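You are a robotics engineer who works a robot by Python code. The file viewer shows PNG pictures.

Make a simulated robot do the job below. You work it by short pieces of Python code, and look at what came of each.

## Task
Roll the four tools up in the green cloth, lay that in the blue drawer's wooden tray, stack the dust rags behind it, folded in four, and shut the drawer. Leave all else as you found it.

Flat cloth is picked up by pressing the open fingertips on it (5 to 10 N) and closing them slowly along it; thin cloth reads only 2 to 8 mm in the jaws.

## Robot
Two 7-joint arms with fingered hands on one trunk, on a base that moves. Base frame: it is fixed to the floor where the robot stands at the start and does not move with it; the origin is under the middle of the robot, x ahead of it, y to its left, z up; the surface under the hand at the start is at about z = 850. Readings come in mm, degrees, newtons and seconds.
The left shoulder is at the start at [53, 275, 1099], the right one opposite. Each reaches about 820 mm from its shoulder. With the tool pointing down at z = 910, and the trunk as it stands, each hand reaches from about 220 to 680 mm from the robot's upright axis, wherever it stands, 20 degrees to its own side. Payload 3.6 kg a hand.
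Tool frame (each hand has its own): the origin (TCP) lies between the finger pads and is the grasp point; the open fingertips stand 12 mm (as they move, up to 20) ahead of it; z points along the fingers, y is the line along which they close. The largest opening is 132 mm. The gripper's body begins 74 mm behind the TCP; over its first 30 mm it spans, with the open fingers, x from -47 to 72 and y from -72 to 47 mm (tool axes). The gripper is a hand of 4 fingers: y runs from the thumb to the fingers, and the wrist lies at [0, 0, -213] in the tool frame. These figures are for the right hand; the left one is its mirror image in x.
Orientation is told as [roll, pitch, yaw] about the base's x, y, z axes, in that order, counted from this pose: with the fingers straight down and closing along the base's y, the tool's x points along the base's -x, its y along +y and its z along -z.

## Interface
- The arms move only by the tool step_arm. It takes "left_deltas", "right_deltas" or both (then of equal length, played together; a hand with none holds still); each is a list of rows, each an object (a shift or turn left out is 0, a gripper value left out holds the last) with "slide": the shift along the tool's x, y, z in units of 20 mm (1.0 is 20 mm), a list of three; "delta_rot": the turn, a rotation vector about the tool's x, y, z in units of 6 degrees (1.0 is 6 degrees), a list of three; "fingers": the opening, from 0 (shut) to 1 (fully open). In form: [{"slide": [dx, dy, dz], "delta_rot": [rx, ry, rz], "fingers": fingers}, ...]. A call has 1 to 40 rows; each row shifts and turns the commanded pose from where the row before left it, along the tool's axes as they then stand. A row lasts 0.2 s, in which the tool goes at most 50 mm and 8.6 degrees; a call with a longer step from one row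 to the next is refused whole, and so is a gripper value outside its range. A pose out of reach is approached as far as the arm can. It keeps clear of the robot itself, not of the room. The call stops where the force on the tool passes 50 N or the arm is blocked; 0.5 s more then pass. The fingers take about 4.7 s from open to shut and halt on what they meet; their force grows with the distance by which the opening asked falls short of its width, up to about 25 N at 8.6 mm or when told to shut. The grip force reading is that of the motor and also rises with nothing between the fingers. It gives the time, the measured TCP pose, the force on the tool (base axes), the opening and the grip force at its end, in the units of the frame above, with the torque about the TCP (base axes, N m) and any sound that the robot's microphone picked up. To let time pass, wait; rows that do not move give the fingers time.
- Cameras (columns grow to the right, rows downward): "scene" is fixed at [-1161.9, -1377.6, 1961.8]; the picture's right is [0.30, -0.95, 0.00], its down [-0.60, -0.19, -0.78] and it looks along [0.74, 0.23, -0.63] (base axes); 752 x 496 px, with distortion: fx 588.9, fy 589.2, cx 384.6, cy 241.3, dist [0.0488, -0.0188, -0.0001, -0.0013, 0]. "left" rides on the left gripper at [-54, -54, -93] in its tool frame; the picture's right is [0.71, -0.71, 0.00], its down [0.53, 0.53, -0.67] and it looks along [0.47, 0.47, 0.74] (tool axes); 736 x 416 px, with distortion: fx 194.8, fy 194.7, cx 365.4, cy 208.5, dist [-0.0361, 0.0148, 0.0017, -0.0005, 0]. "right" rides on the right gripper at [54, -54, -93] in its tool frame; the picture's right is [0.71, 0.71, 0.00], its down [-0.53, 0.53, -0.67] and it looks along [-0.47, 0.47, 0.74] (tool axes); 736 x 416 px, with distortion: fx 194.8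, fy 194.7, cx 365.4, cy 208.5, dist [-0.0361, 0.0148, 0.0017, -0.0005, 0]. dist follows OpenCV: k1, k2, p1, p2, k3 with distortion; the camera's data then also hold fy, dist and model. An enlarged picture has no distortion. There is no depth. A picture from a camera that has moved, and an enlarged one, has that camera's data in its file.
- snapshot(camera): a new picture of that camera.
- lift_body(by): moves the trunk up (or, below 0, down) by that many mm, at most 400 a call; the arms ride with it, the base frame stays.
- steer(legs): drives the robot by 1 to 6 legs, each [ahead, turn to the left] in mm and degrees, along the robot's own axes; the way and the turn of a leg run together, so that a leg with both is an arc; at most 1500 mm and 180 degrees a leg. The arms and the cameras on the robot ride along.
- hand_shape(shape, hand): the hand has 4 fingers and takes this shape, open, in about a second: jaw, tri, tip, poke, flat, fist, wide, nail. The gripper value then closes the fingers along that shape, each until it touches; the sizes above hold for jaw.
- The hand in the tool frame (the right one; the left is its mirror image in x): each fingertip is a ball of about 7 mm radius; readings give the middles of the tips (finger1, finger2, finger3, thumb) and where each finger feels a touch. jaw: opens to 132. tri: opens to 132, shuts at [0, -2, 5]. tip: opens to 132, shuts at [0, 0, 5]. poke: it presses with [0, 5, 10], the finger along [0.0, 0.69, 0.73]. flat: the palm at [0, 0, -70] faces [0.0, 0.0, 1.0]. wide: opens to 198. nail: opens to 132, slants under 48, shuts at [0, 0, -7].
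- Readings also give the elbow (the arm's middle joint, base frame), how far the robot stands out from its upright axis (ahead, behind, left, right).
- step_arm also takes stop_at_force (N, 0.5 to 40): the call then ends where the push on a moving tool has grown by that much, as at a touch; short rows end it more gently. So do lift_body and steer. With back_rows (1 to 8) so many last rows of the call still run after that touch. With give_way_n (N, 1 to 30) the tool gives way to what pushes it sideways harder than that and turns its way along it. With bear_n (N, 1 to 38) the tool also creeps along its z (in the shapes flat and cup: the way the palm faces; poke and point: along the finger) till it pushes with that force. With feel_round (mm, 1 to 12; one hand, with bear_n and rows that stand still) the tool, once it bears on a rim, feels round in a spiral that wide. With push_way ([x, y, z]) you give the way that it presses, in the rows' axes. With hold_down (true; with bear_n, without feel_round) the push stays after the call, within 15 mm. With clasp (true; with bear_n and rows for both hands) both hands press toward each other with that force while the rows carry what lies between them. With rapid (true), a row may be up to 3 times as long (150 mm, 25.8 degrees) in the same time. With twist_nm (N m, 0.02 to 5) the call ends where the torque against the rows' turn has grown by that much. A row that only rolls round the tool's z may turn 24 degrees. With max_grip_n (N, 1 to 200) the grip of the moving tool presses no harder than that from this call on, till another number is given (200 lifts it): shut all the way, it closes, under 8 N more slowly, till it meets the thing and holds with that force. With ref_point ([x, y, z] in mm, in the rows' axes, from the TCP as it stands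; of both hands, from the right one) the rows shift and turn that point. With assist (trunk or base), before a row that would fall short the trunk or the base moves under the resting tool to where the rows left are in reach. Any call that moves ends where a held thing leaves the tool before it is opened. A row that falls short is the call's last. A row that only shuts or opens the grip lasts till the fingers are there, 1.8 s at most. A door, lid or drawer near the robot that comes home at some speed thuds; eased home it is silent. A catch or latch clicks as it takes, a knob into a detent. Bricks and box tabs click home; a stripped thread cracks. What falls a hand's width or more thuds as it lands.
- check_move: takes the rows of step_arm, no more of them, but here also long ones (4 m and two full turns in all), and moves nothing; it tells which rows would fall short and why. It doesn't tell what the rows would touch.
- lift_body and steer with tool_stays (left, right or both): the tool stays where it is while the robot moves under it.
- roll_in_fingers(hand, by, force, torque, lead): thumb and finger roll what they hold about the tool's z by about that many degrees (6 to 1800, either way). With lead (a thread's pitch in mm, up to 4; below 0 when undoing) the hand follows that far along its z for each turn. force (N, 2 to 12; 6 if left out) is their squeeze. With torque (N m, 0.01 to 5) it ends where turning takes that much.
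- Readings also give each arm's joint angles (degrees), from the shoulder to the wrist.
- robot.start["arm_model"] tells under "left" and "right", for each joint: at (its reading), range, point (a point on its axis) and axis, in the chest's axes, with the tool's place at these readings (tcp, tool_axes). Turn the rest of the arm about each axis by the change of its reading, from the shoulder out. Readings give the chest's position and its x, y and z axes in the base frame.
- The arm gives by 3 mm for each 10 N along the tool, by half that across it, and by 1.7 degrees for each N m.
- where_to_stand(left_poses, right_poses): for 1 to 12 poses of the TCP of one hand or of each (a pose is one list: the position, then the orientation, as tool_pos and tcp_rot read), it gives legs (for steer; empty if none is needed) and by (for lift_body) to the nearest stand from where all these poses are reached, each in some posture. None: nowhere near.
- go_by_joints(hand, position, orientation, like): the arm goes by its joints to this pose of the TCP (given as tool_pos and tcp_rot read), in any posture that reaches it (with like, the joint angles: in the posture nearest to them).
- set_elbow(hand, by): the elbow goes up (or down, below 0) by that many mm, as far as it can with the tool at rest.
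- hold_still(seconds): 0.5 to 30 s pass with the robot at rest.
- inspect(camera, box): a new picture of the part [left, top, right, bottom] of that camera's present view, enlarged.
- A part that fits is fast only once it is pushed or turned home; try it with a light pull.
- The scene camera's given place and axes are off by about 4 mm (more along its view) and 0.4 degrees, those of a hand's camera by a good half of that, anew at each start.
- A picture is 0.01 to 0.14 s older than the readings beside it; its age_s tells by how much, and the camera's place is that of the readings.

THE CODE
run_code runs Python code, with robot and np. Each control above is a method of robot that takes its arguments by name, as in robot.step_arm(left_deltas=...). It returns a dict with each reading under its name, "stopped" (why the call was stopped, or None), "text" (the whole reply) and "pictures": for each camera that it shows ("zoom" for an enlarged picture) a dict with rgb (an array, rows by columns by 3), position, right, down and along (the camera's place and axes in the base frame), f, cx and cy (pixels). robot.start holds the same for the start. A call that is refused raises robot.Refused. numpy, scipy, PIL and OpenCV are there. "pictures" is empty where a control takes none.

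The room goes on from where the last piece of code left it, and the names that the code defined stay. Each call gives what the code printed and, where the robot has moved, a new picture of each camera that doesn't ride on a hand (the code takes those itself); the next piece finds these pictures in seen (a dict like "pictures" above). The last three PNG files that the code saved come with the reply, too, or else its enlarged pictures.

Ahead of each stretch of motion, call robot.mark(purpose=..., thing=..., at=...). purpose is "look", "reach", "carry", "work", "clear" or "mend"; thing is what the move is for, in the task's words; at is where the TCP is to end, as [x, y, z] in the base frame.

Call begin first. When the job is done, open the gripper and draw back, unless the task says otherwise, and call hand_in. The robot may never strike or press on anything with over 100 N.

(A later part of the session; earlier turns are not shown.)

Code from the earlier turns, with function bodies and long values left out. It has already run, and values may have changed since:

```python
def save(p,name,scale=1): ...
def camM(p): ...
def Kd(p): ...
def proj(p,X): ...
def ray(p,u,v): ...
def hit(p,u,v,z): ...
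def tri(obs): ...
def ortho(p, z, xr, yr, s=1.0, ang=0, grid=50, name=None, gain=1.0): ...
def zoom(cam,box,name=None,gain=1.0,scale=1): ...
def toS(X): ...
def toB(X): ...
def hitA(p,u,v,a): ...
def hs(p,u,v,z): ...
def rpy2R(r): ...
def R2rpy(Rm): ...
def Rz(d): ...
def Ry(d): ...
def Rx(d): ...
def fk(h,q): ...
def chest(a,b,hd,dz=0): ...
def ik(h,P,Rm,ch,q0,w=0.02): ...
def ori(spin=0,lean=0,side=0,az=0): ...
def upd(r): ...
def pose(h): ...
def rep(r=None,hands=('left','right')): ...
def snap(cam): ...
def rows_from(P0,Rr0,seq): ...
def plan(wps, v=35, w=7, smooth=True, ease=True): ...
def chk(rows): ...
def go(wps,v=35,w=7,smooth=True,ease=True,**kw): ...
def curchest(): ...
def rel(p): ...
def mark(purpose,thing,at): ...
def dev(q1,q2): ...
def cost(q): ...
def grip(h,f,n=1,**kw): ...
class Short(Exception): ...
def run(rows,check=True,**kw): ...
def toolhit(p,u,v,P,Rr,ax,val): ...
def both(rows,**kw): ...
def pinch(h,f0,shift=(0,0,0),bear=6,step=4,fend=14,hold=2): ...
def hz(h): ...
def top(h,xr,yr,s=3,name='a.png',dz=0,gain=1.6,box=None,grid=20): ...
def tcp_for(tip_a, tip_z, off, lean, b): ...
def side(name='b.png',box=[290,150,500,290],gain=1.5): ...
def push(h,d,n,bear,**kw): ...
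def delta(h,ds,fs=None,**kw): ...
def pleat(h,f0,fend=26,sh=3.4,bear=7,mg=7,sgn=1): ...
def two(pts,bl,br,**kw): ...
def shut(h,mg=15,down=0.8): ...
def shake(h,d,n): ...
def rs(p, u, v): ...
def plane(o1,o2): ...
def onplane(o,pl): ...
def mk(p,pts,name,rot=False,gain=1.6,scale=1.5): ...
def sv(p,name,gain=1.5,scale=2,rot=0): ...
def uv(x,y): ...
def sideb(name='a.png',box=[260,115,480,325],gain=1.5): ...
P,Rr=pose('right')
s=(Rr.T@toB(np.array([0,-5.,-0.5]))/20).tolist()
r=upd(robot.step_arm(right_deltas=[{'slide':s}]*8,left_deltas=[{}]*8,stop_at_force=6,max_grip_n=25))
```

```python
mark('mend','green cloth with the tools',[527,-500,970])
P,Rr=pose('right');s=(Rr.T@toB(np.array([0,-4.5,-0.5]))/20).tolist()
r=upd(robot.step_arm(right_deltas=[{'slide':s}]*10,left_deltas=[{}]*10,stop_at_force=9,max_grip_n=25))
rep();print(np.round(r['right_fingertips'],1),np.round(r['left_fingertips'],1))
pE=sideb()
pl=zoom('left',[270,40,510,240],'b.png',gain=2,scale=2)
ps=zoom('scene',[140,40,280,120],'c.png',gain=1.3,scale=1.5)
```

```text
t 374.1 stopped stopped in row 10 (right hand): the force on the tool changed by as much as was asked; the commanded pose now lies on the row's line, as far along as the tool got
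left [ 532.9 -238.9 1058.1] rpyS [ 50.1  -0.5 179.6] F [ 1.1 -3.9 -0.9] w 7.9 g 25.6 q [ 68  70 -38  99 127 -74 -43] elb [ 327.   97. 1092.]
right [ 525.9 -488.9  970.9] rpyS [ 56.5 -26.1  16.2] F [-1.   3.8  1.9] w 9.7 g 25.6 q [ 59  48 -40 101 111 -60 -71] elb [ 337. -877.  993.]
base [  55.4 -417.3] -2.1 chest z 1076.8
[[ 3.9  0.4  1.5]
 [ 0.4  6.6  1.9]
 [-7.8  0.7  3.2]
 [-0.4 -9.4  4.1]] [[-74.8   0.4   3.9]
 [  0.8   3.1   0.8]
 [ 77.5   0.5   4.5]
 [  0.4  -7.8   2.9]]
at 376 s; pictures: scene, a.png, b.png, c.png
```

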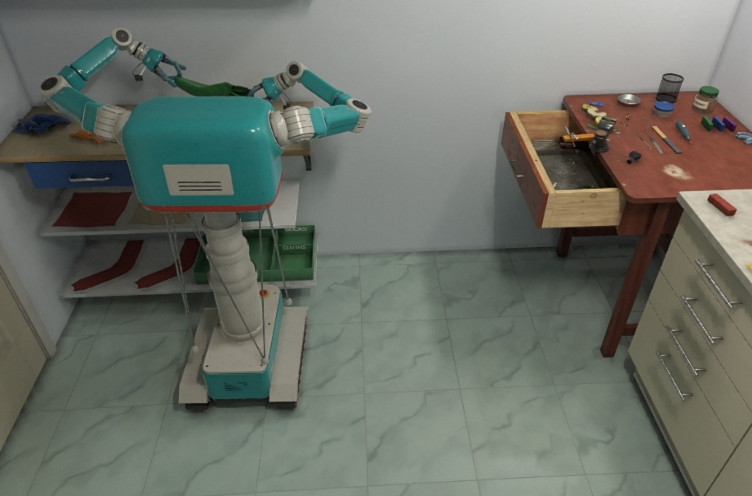

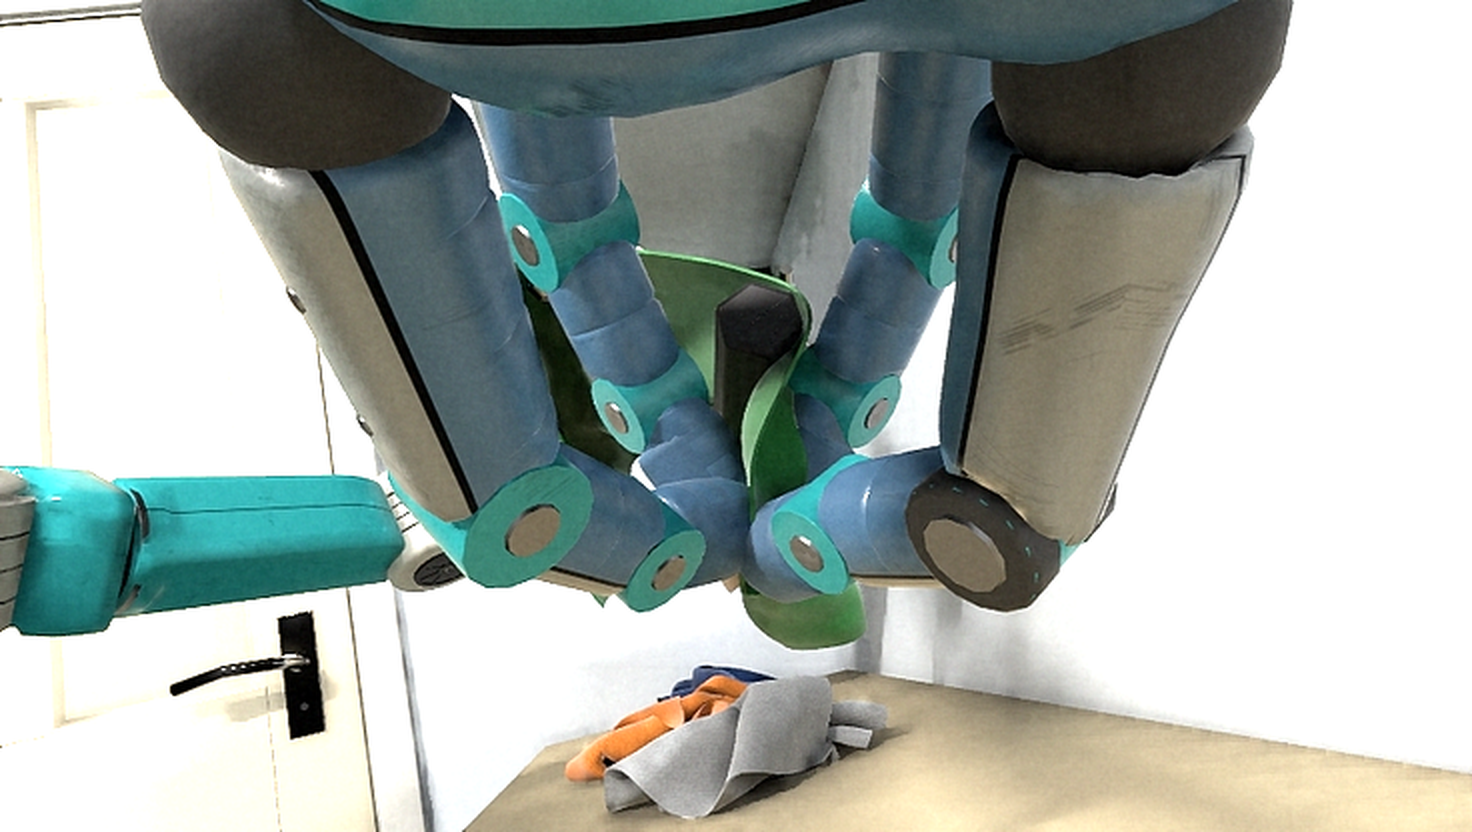

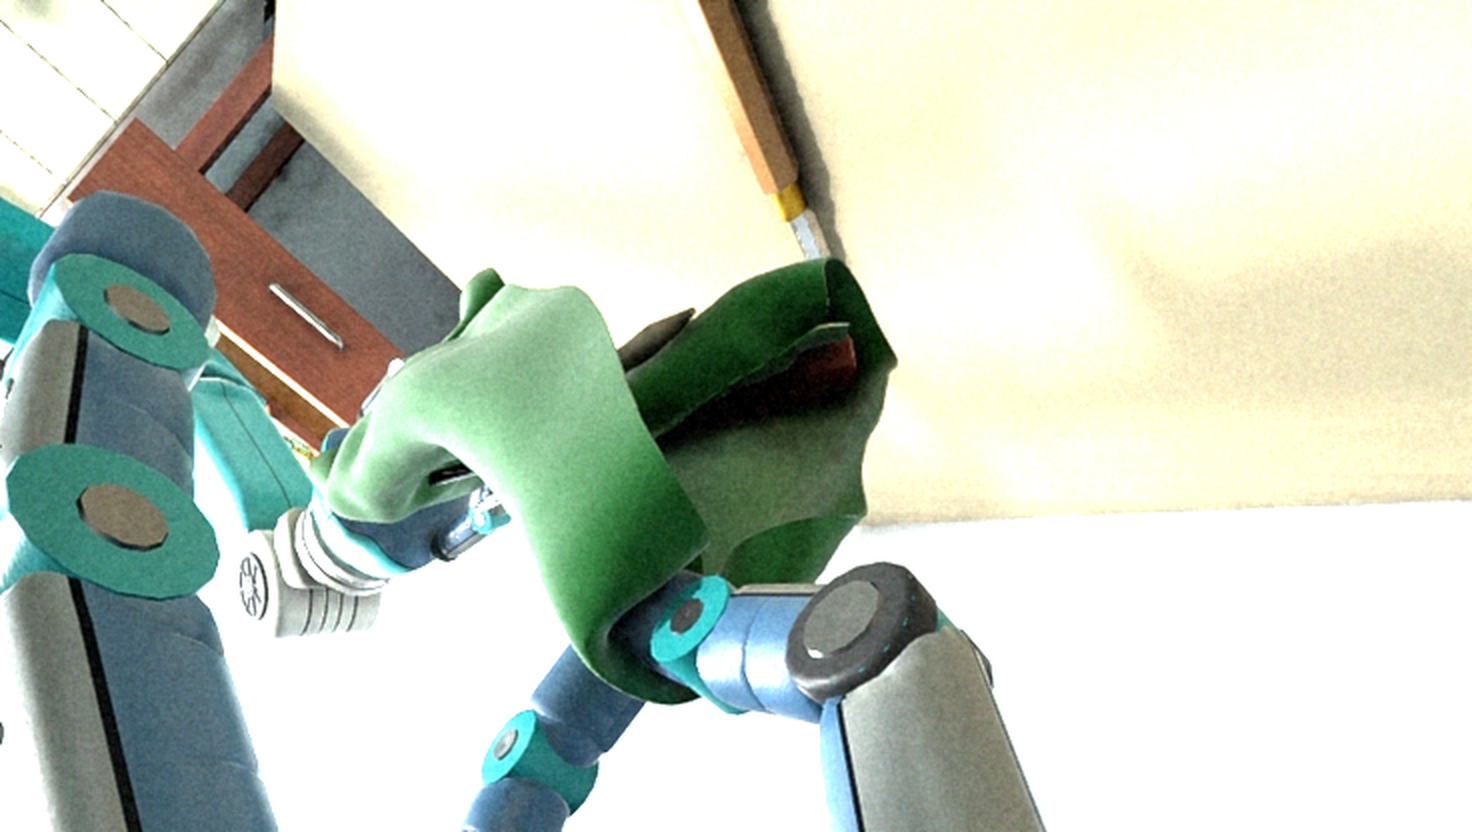

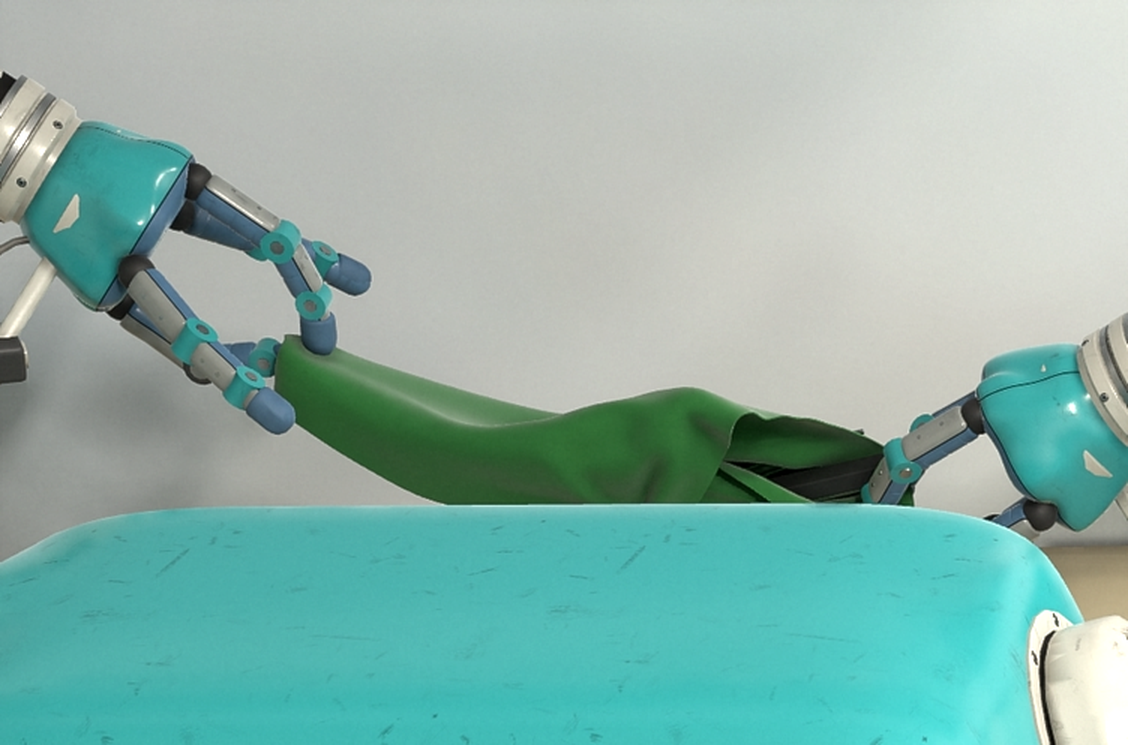

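```python
mark('mend','green cloth with the tools',[527,-545,940])
r=go({'left':[([533,-239,1005],None,None)],'right':[([526,-500,942],None,None)]},v=16)
P,Rr=pose('right');s=(Rr.T@toB(np.array([0,-4.5,0]))/20).tolist()
r=upd(robot.step_arm(right_deltas=[{'slide':s}]*12,left_deltas=[{}]*12,stop_at_force=11,max_grip_n=25))
rep();print(np.round(r['right_fingertips'],1),np.round(r['left_fingertips'],1))
pE=sideb()
pl=zoom('left',[270,40,510,240],'b.png',gain=2,scale=2)
```

```text
t 380.2 stopped None
left [ 531.9 -242.9 1003.6] rpyS [ 50.3  -0.5 179.3] F [  1.  -14.7  -2.4] w 7.2 g 24.4 q [ 61  68 -39 102 123 -69 -46] elb [ 321.  101. 1065.]
right [ 525.1 -548.7  943.1] rpyS [ 56.6 -26.2  16.4] F [-0.7 15.4  3.3] w 9.7 g 25.0 q [ 51  52 -35 100 115 -64 -81] elb [ 304. -907.  978.]
base [  55.5 -417.3] -2.1 chest z 1076.8
[[ 3.9  0.4  1.5]
 [ 0.4  6.6  1.9]
 [-7.8  0.7  3.2]
 [-0.4 -9.4  4.1]] [[-74.8   0.4   3.9]
 [  0.6   3.4   2. ]
 [ 77.5   0.5   4.5]
 [  0.2  -7.7   3.8]]
at 382 s; pictures: scene, a.png, b.png
```

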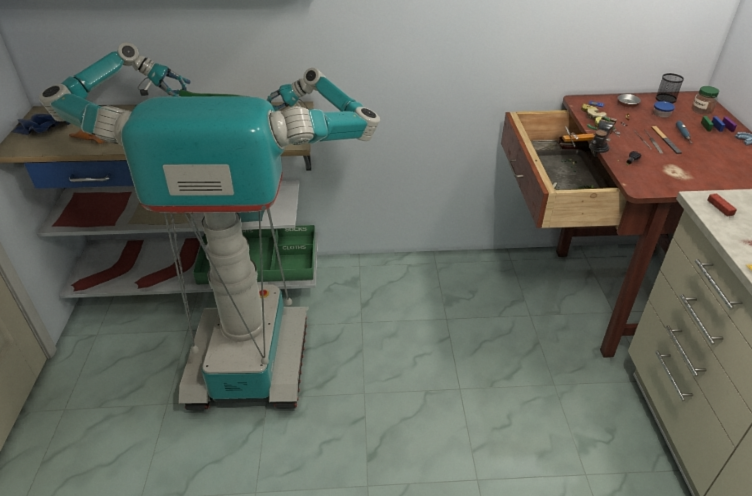

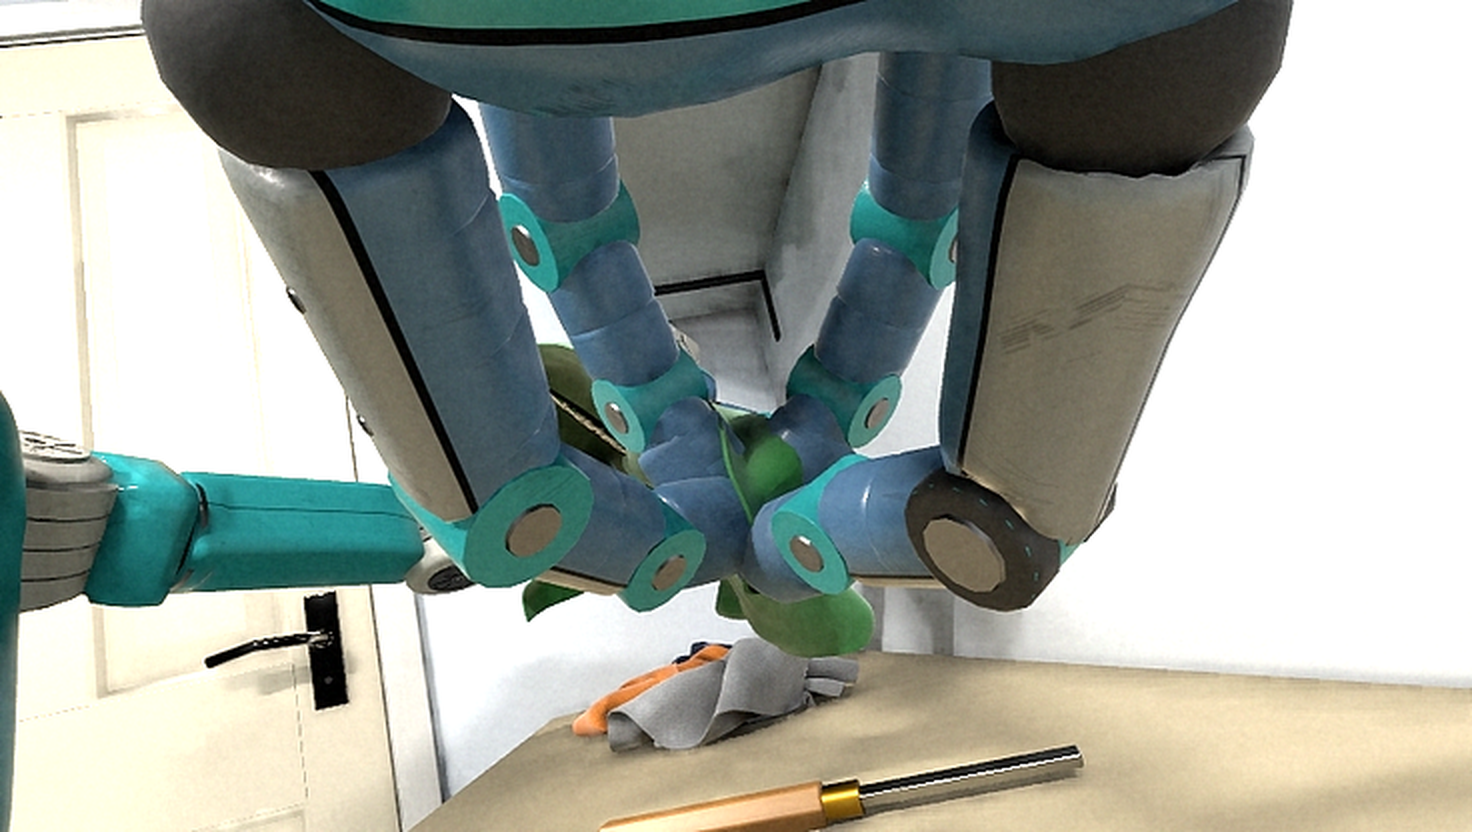

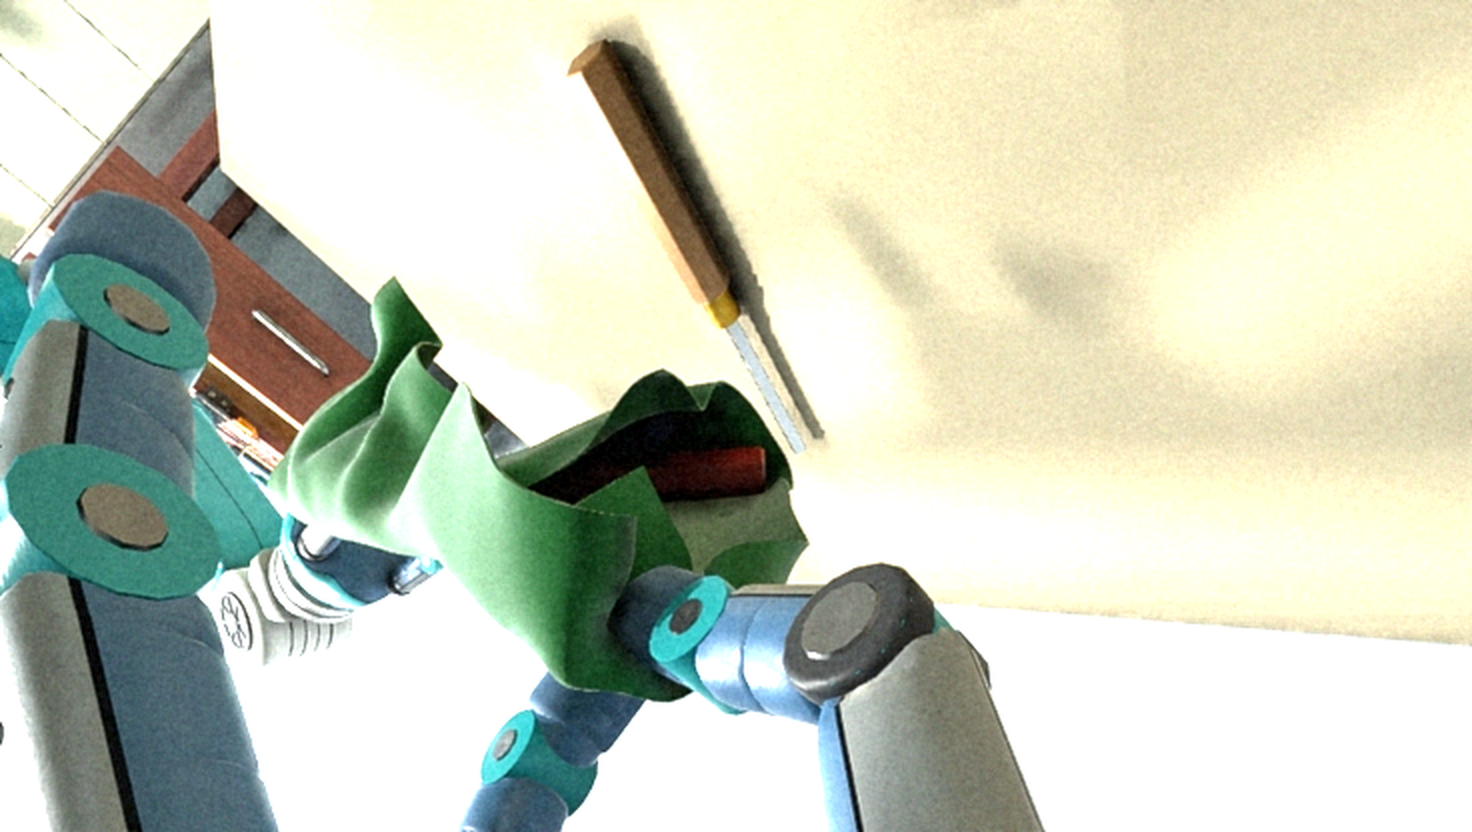

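```python
X,e=tri([(pE,*uv(528,620)),(pl,395/2,277/2)]);print('OR',toS(X).round(),e)
X,e=tri([(pE,*uv(860,640)),(pl,780/2,440/2)]);print('pocket',toS(X).round(),e)
mark('mend','green cloth with the tools',[527,-540,935])
r=go({'left':[([533,-240,975],None,None)],'right':[([526,-538,935],None,None)]},v=14)
rep()
pE=sideb()
pl=zoom('left',[270,40,510,240],'b.png',gain=2,scale=2)
```

```text
OR [ 467. -383.  938.] [4.605139153027055, 4.6051391530269825]
pocket [ 585. -351.  903.] [3.3468148779056306, 3.3468148779055946]
t 382.9 stopped None
left [ 533.5 -238.1  976.5] rpyS [ 50.2  -0.5 179.4] F [ 1.2 -9.5 -0.8] w 7.2 g 24.6 q [ 58  68 -39 102 122 -68 -49] elb [ 316.  103. 1052.]
right [ 526.8 -540.8  933.6] rpyS [ 56.4 -26.1  16.4] F [-1.  10.   1.9] w 9.7 g 25.2 q [ 52  52 -37 100 115 -63 -81] elb [ 307. -903.  977.]
base [  55.5 -417.3] -2.1 chest z 1077.0
at 384 s; pictures: scene, a.png, b.png
```

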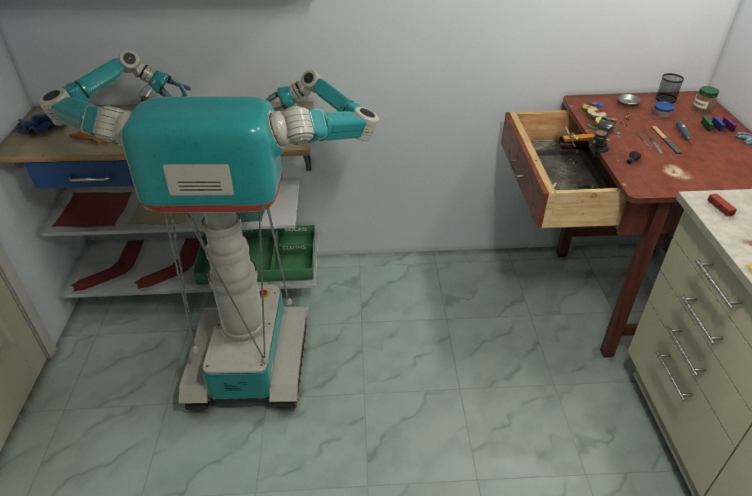

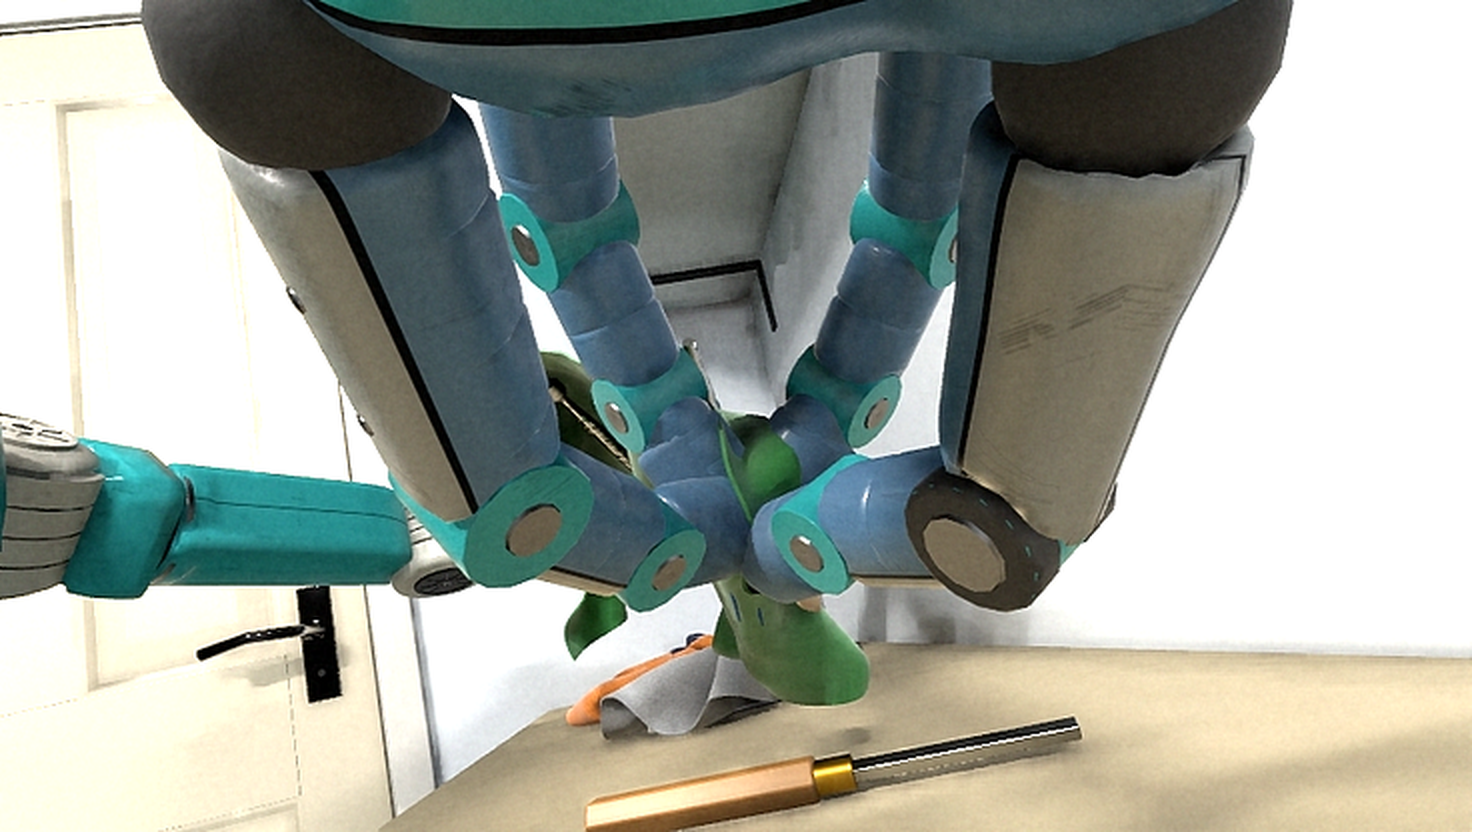

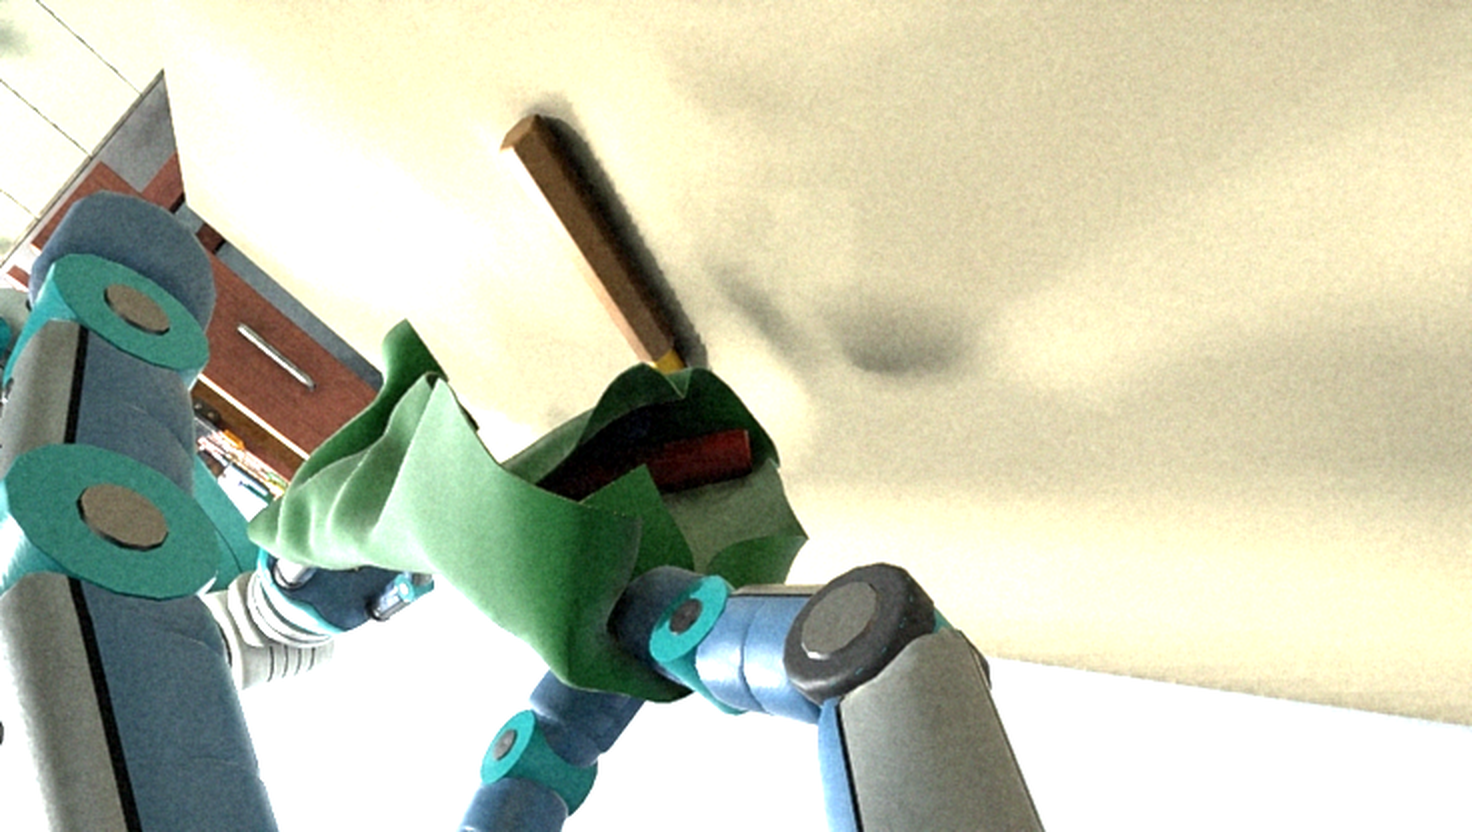

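```python
mark('mend','green cloth with the tools',[560,-530,890])
r=go({'left':[([535,-240,950],None,None),([566,-242,915],None,None)],'right':[([528,-530,915],ori(30,0,48),None),([560,-530,890],ori(30,0,35),None)]},v=12,w=4)
rep()
pE=sideb(box=[200,90,540,330])
pl=zoom('left',[240,20,540,240],'b.png',gain=1.7,scale=2)
```

```text
t 385.6 stopped None
left [ 566.8 -239.2  915.4] rpyS [ 50.   -0.3 179.4] F [ 1.1 -4.2  0.2] w 7.2 g 25.3 q [ 56  62 -44  93 119 -67 -57] elb [ 330.   85. 1022.]
right [ 559.7 -532.5  890.1] rpyS [ 31.3 -16.3  25. ] F [-0.8  4.1  0.8] w 9.7 g 24.8 q [ 67  46 -51  91  99 -73 -70] elb [ 359. -859. 1022.]
base [  55.4 -417.3] -2.1 chest z 1076.5
at 387 s; pictures: scene, a.png, b.png
```

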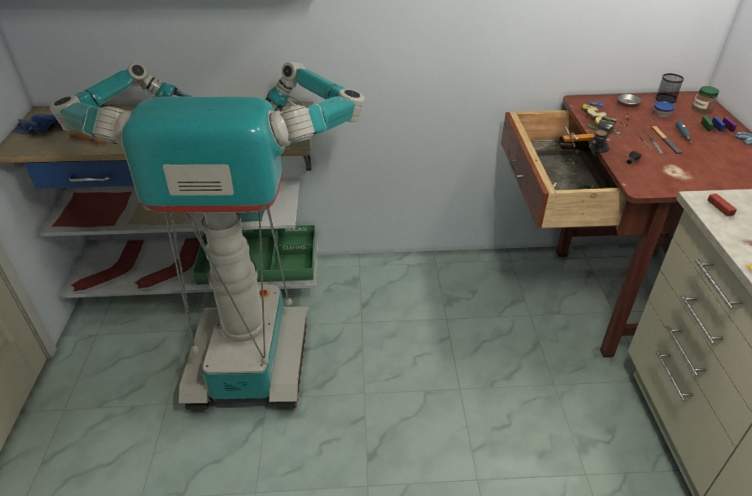

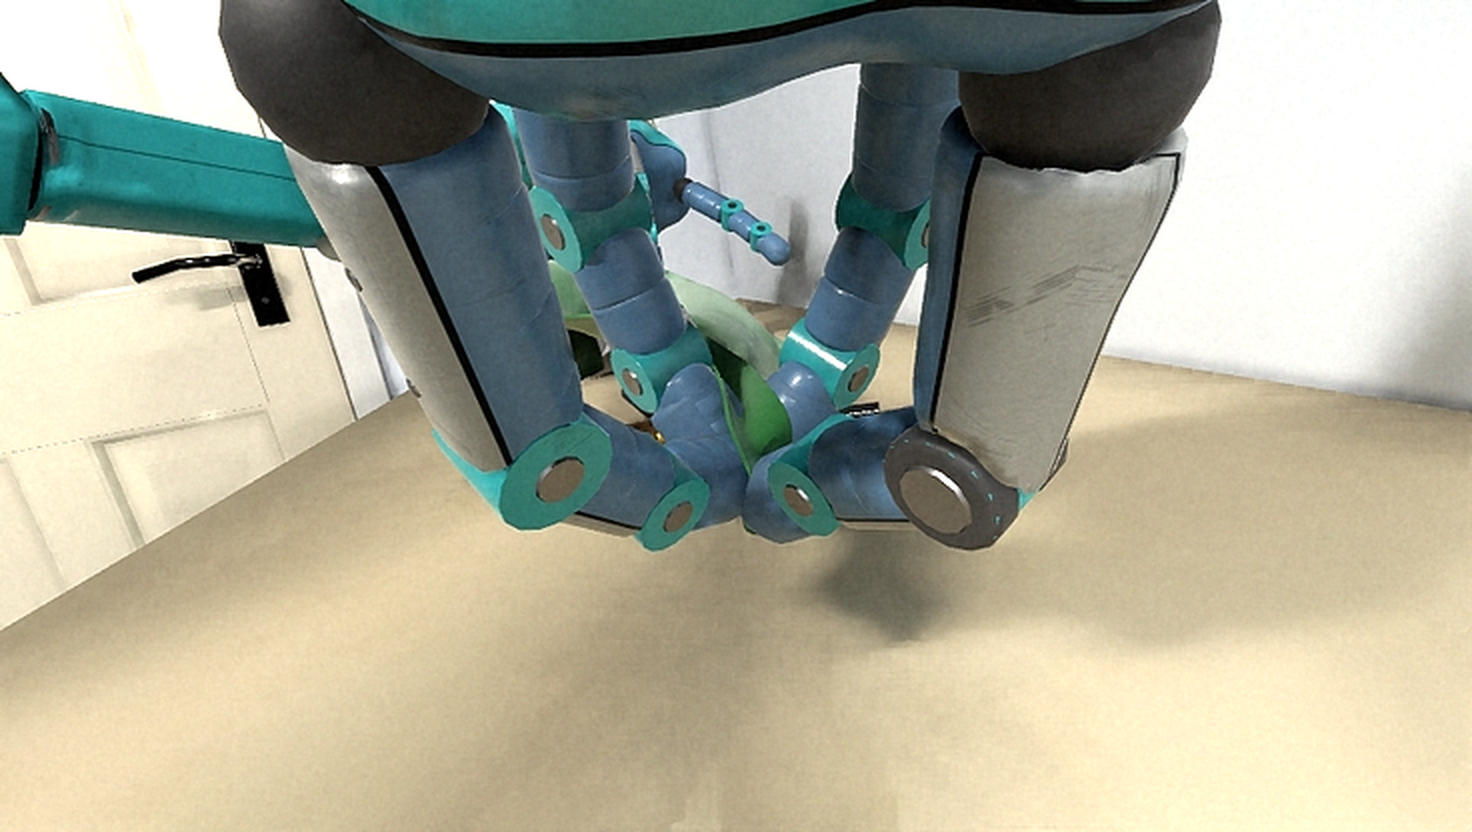

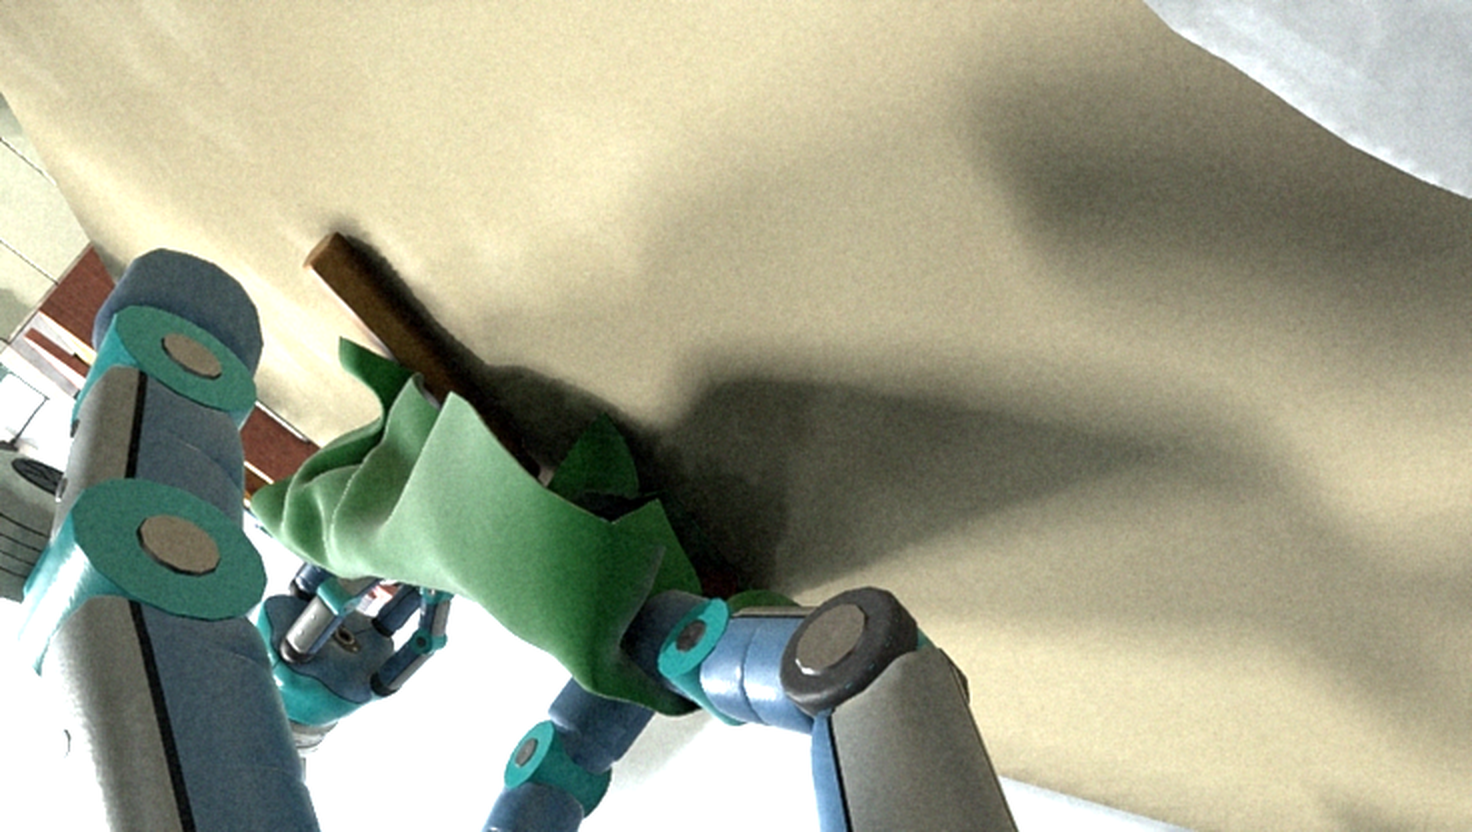

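```python
mark('mend','green cloth',[500,-470,990])
r=delta('right',[[0,4,0],[0,0,0],[0,0,0]],[20,35,50])
r=go({'right':[([555,-545,925],None,50),([500,-480,995],ori(20,0,10),50)]},v=25,w=6)
rep()
p=snap('right');sv(p,'a.png',rot=180,gain=1.3)
top('right',(400,720),(-600,-200),s=3,name='b.png',dz=15,gain=1.4)
```

```text
t 390.1 stopped None
left [ 566.7 -237.9  915.2] rpyS [ 49.9  -0.4 179.5] F [ 1.2 -0.7  0.3] w 7.6 g 25.7 q [ 56  62 -44  93 119 -67 -57] elb [ 329.   85. 1022.]
right [ 499.9 -480.2  994.6] rpyS [ 9.5 -3.6 19.8] F [0.1 0.6 0.3] w 49.7 g 0.1 q [ 93  38 -59  95 100 -94 -34] elb [ 401. -781. 1134.]
base [  55.4 -417.3] -2.1 chest z 1076.6
at 391 s; pictures: scene, a.png, b.png
```

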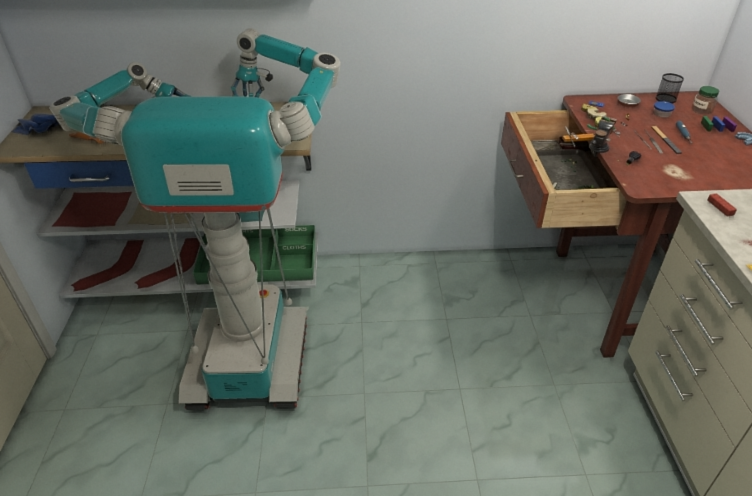

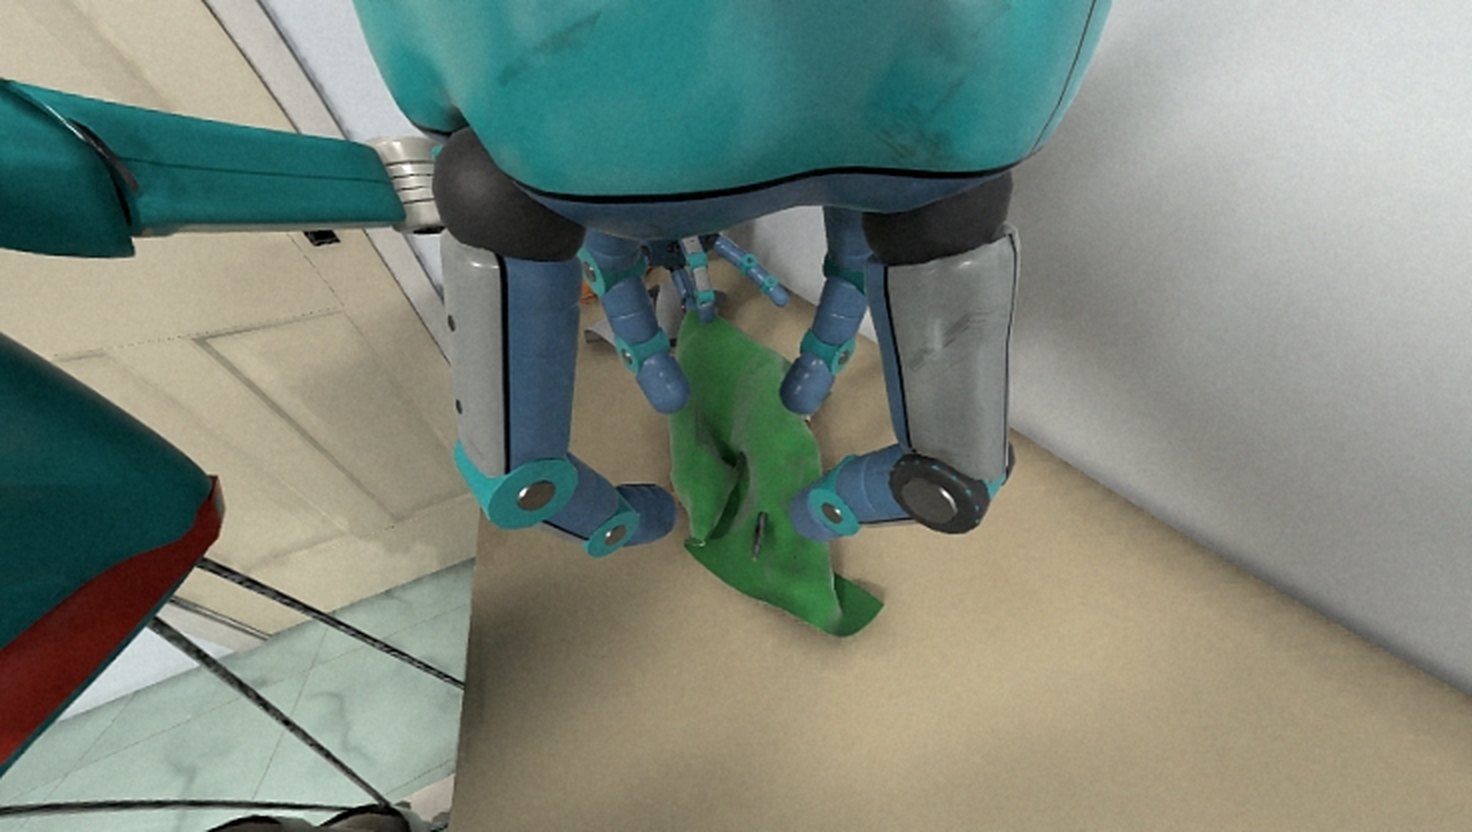

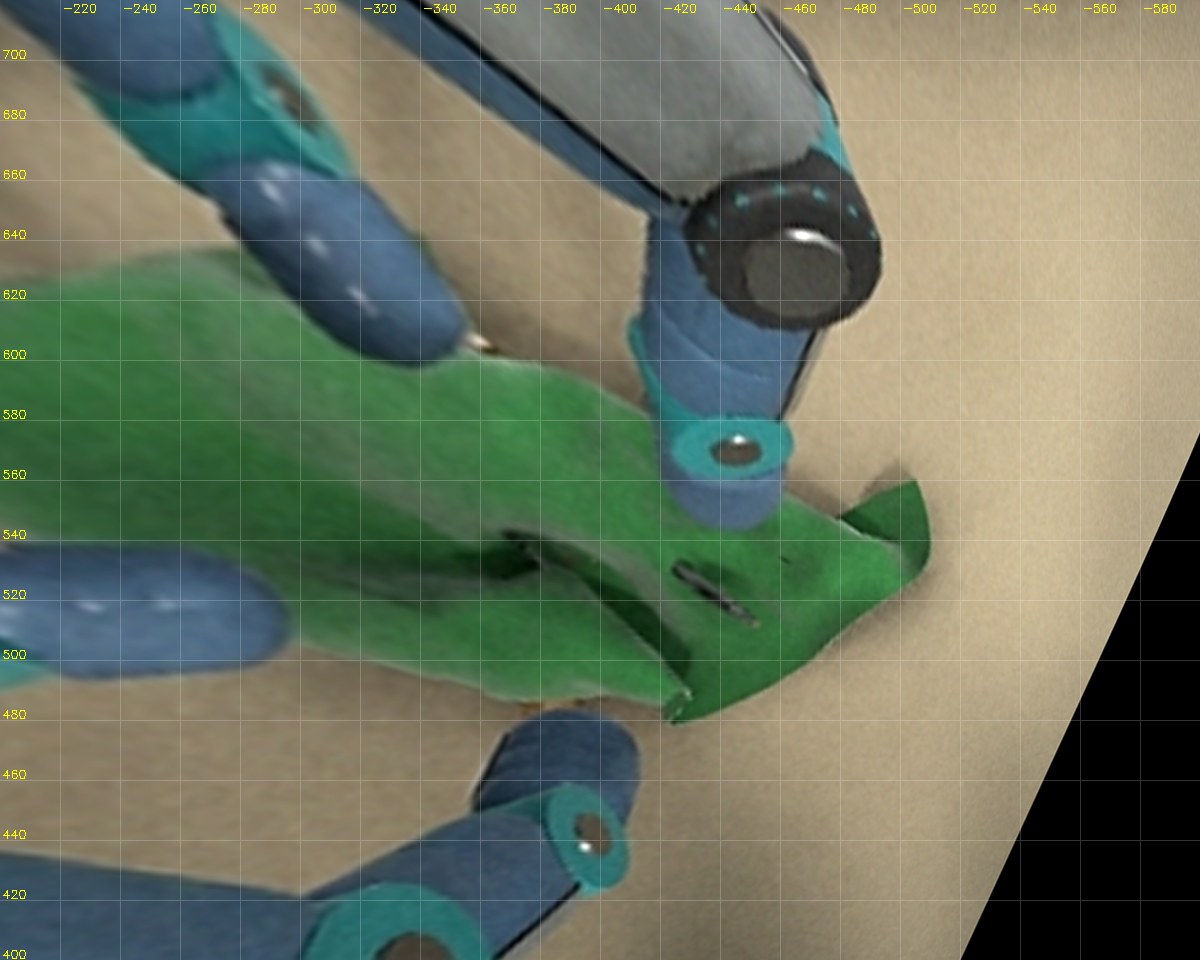

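```python
pF=sideb('a.png',box=[285,90,425,270],gain=1.6)
pl=zoom('left',[280,70,440,180],'b.png',gain=2,scale=2)
```

```text
at 391 s; pictures: a.png, b.png
```

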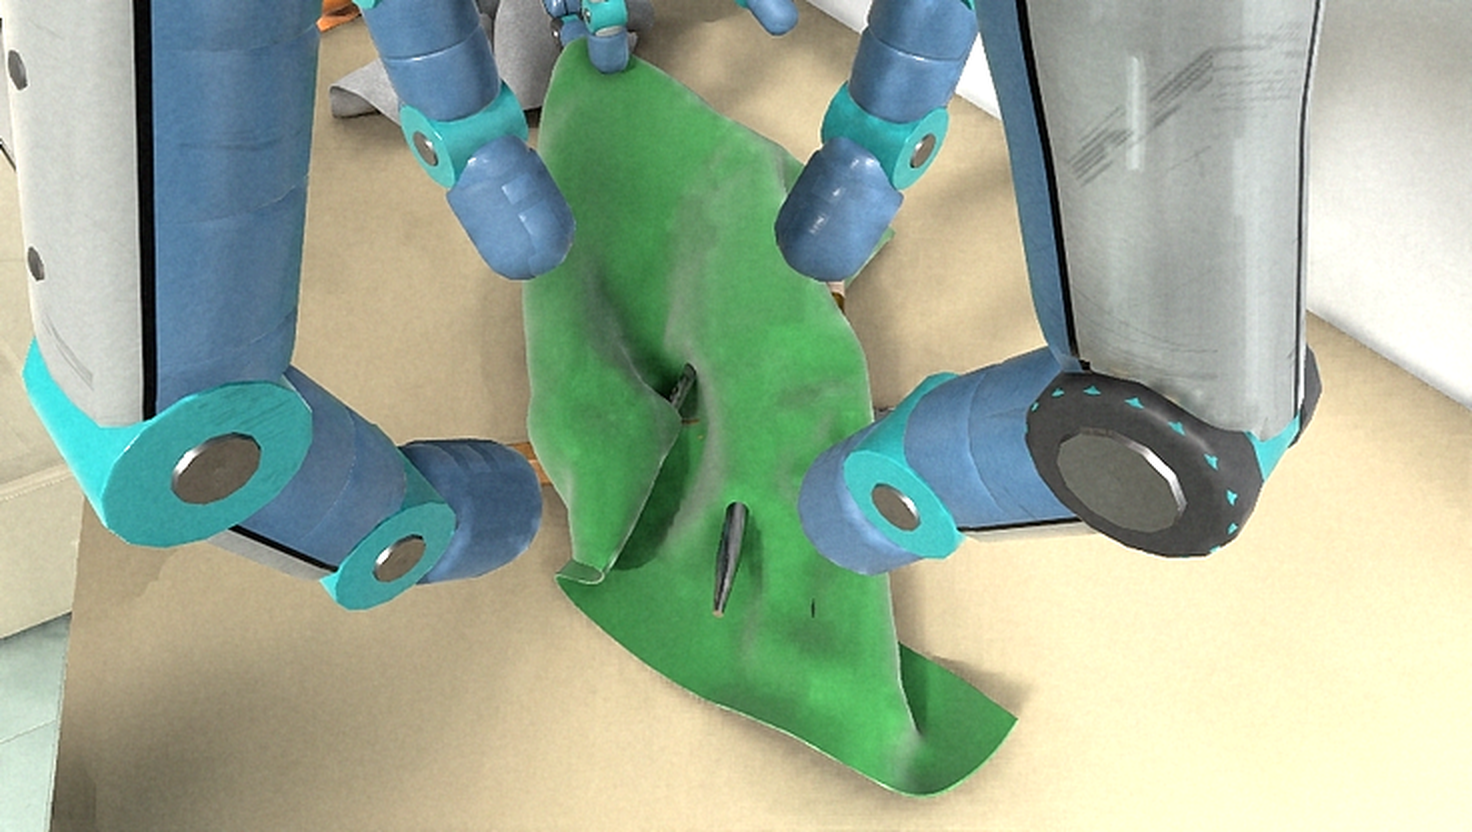

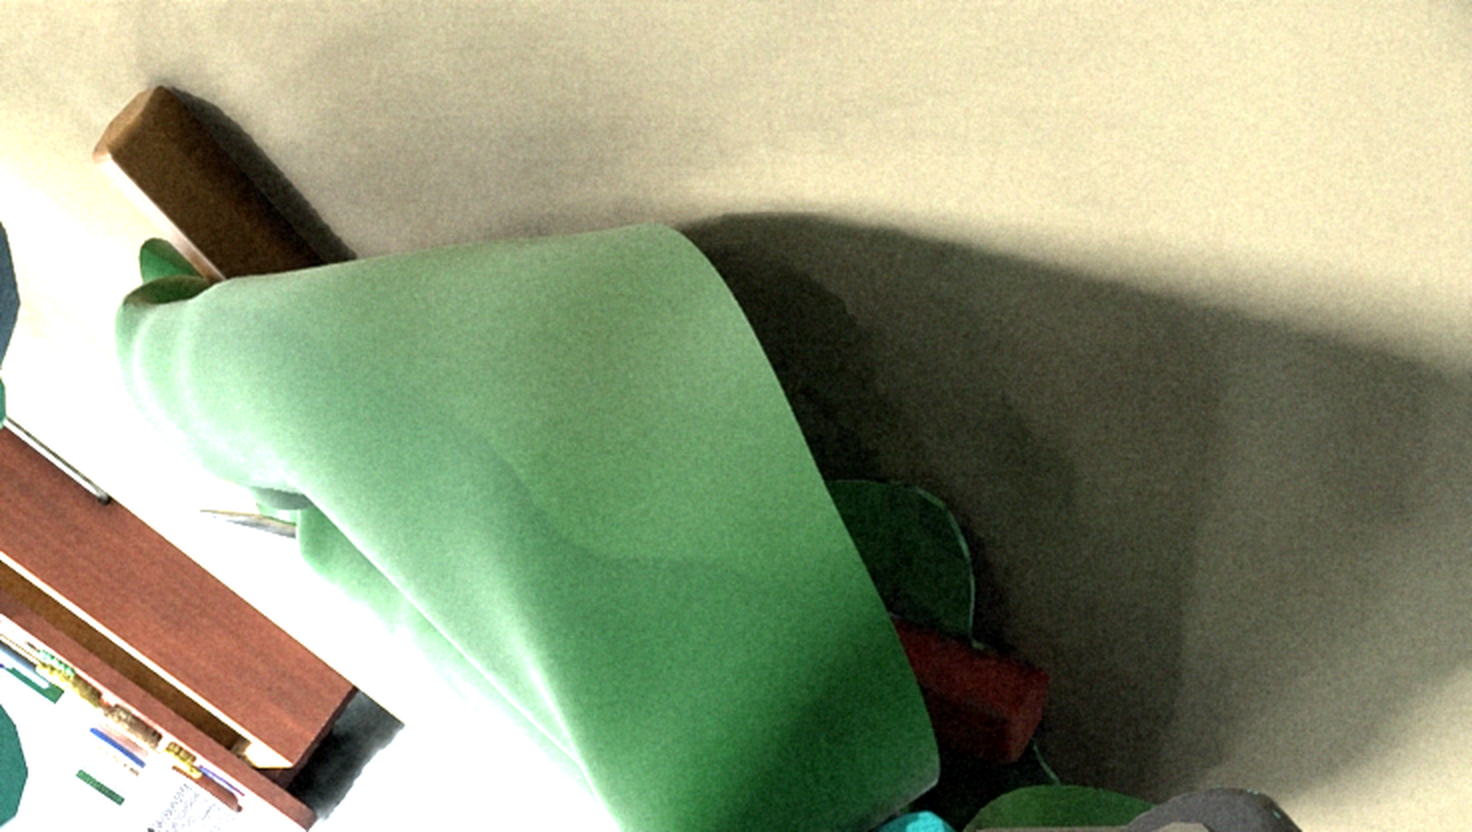

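```python
wp={'left':[([560,-275,1030],ori(180,0,-55,10),None),([535,-320,1130],ori(180,0,-62,22),None),([520,-330,1205],ori(180,0,-68,30),None)],
    'right':[([495,-510,1000],ori(30,0,35),None),([495,-525,1000],ori(40,0,60),None),([495,-530,1000],ori(45,0,75),None)]}
rows=plan(wp,v=22,w=6)
print(robot.check_move(**rows)['text'][:600])
mark('mend','green cloth',[520,-330,1205])
r=run(rows)
rep()
pG=sideb('a.png',box=[230,90,510,330])
pl=snap('left');sv(pl,'b.png',gain=1.7)
ps=zoom('scene',[140,20,280,120],'c.png',gain=1.3,scale=1.5)
```

```text
every row is in reach
left fingertips at the last pose, as now bent (base frame): [[558.0, -187.0, 1204.0], [605.0, -128.0, 1207.0], [654.0, -69.0, 1204.0], [602.0, -126.0, 1197.0]]
right fingertips at the last pose, as now bent (base frame): [[628.0, -332.0, 977.0], [624.0, -321.0, 1021.0], [667.0, -306.0, 1021.0], [671.0, -317.0, 977.0]]
t 394.8 stopped None
left [ 519.7 -329.6 1205.1] rpyS [  68.4   -0.1 -149.7] F [ 1.4 -0.5 -0.2] w 7.6 g 24.9 q [ 86  73 -42 119  97 -46  19] elb [ 325.   87. 1164.]
right [ 494.4 -530.5 1000. ] rpyS [ 69.3 -43.   14.4] F [-1.2  1.4  1.1] w 49.7 g 0.1 q [ 44  49 -24 108 120 -60 -93] elb [ 287. -904.  944.]
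base [  55.5 -417.3] -2.1 chest z 1075.5
at 397 s; pictures: scene, a.png, b.png, c.png
```

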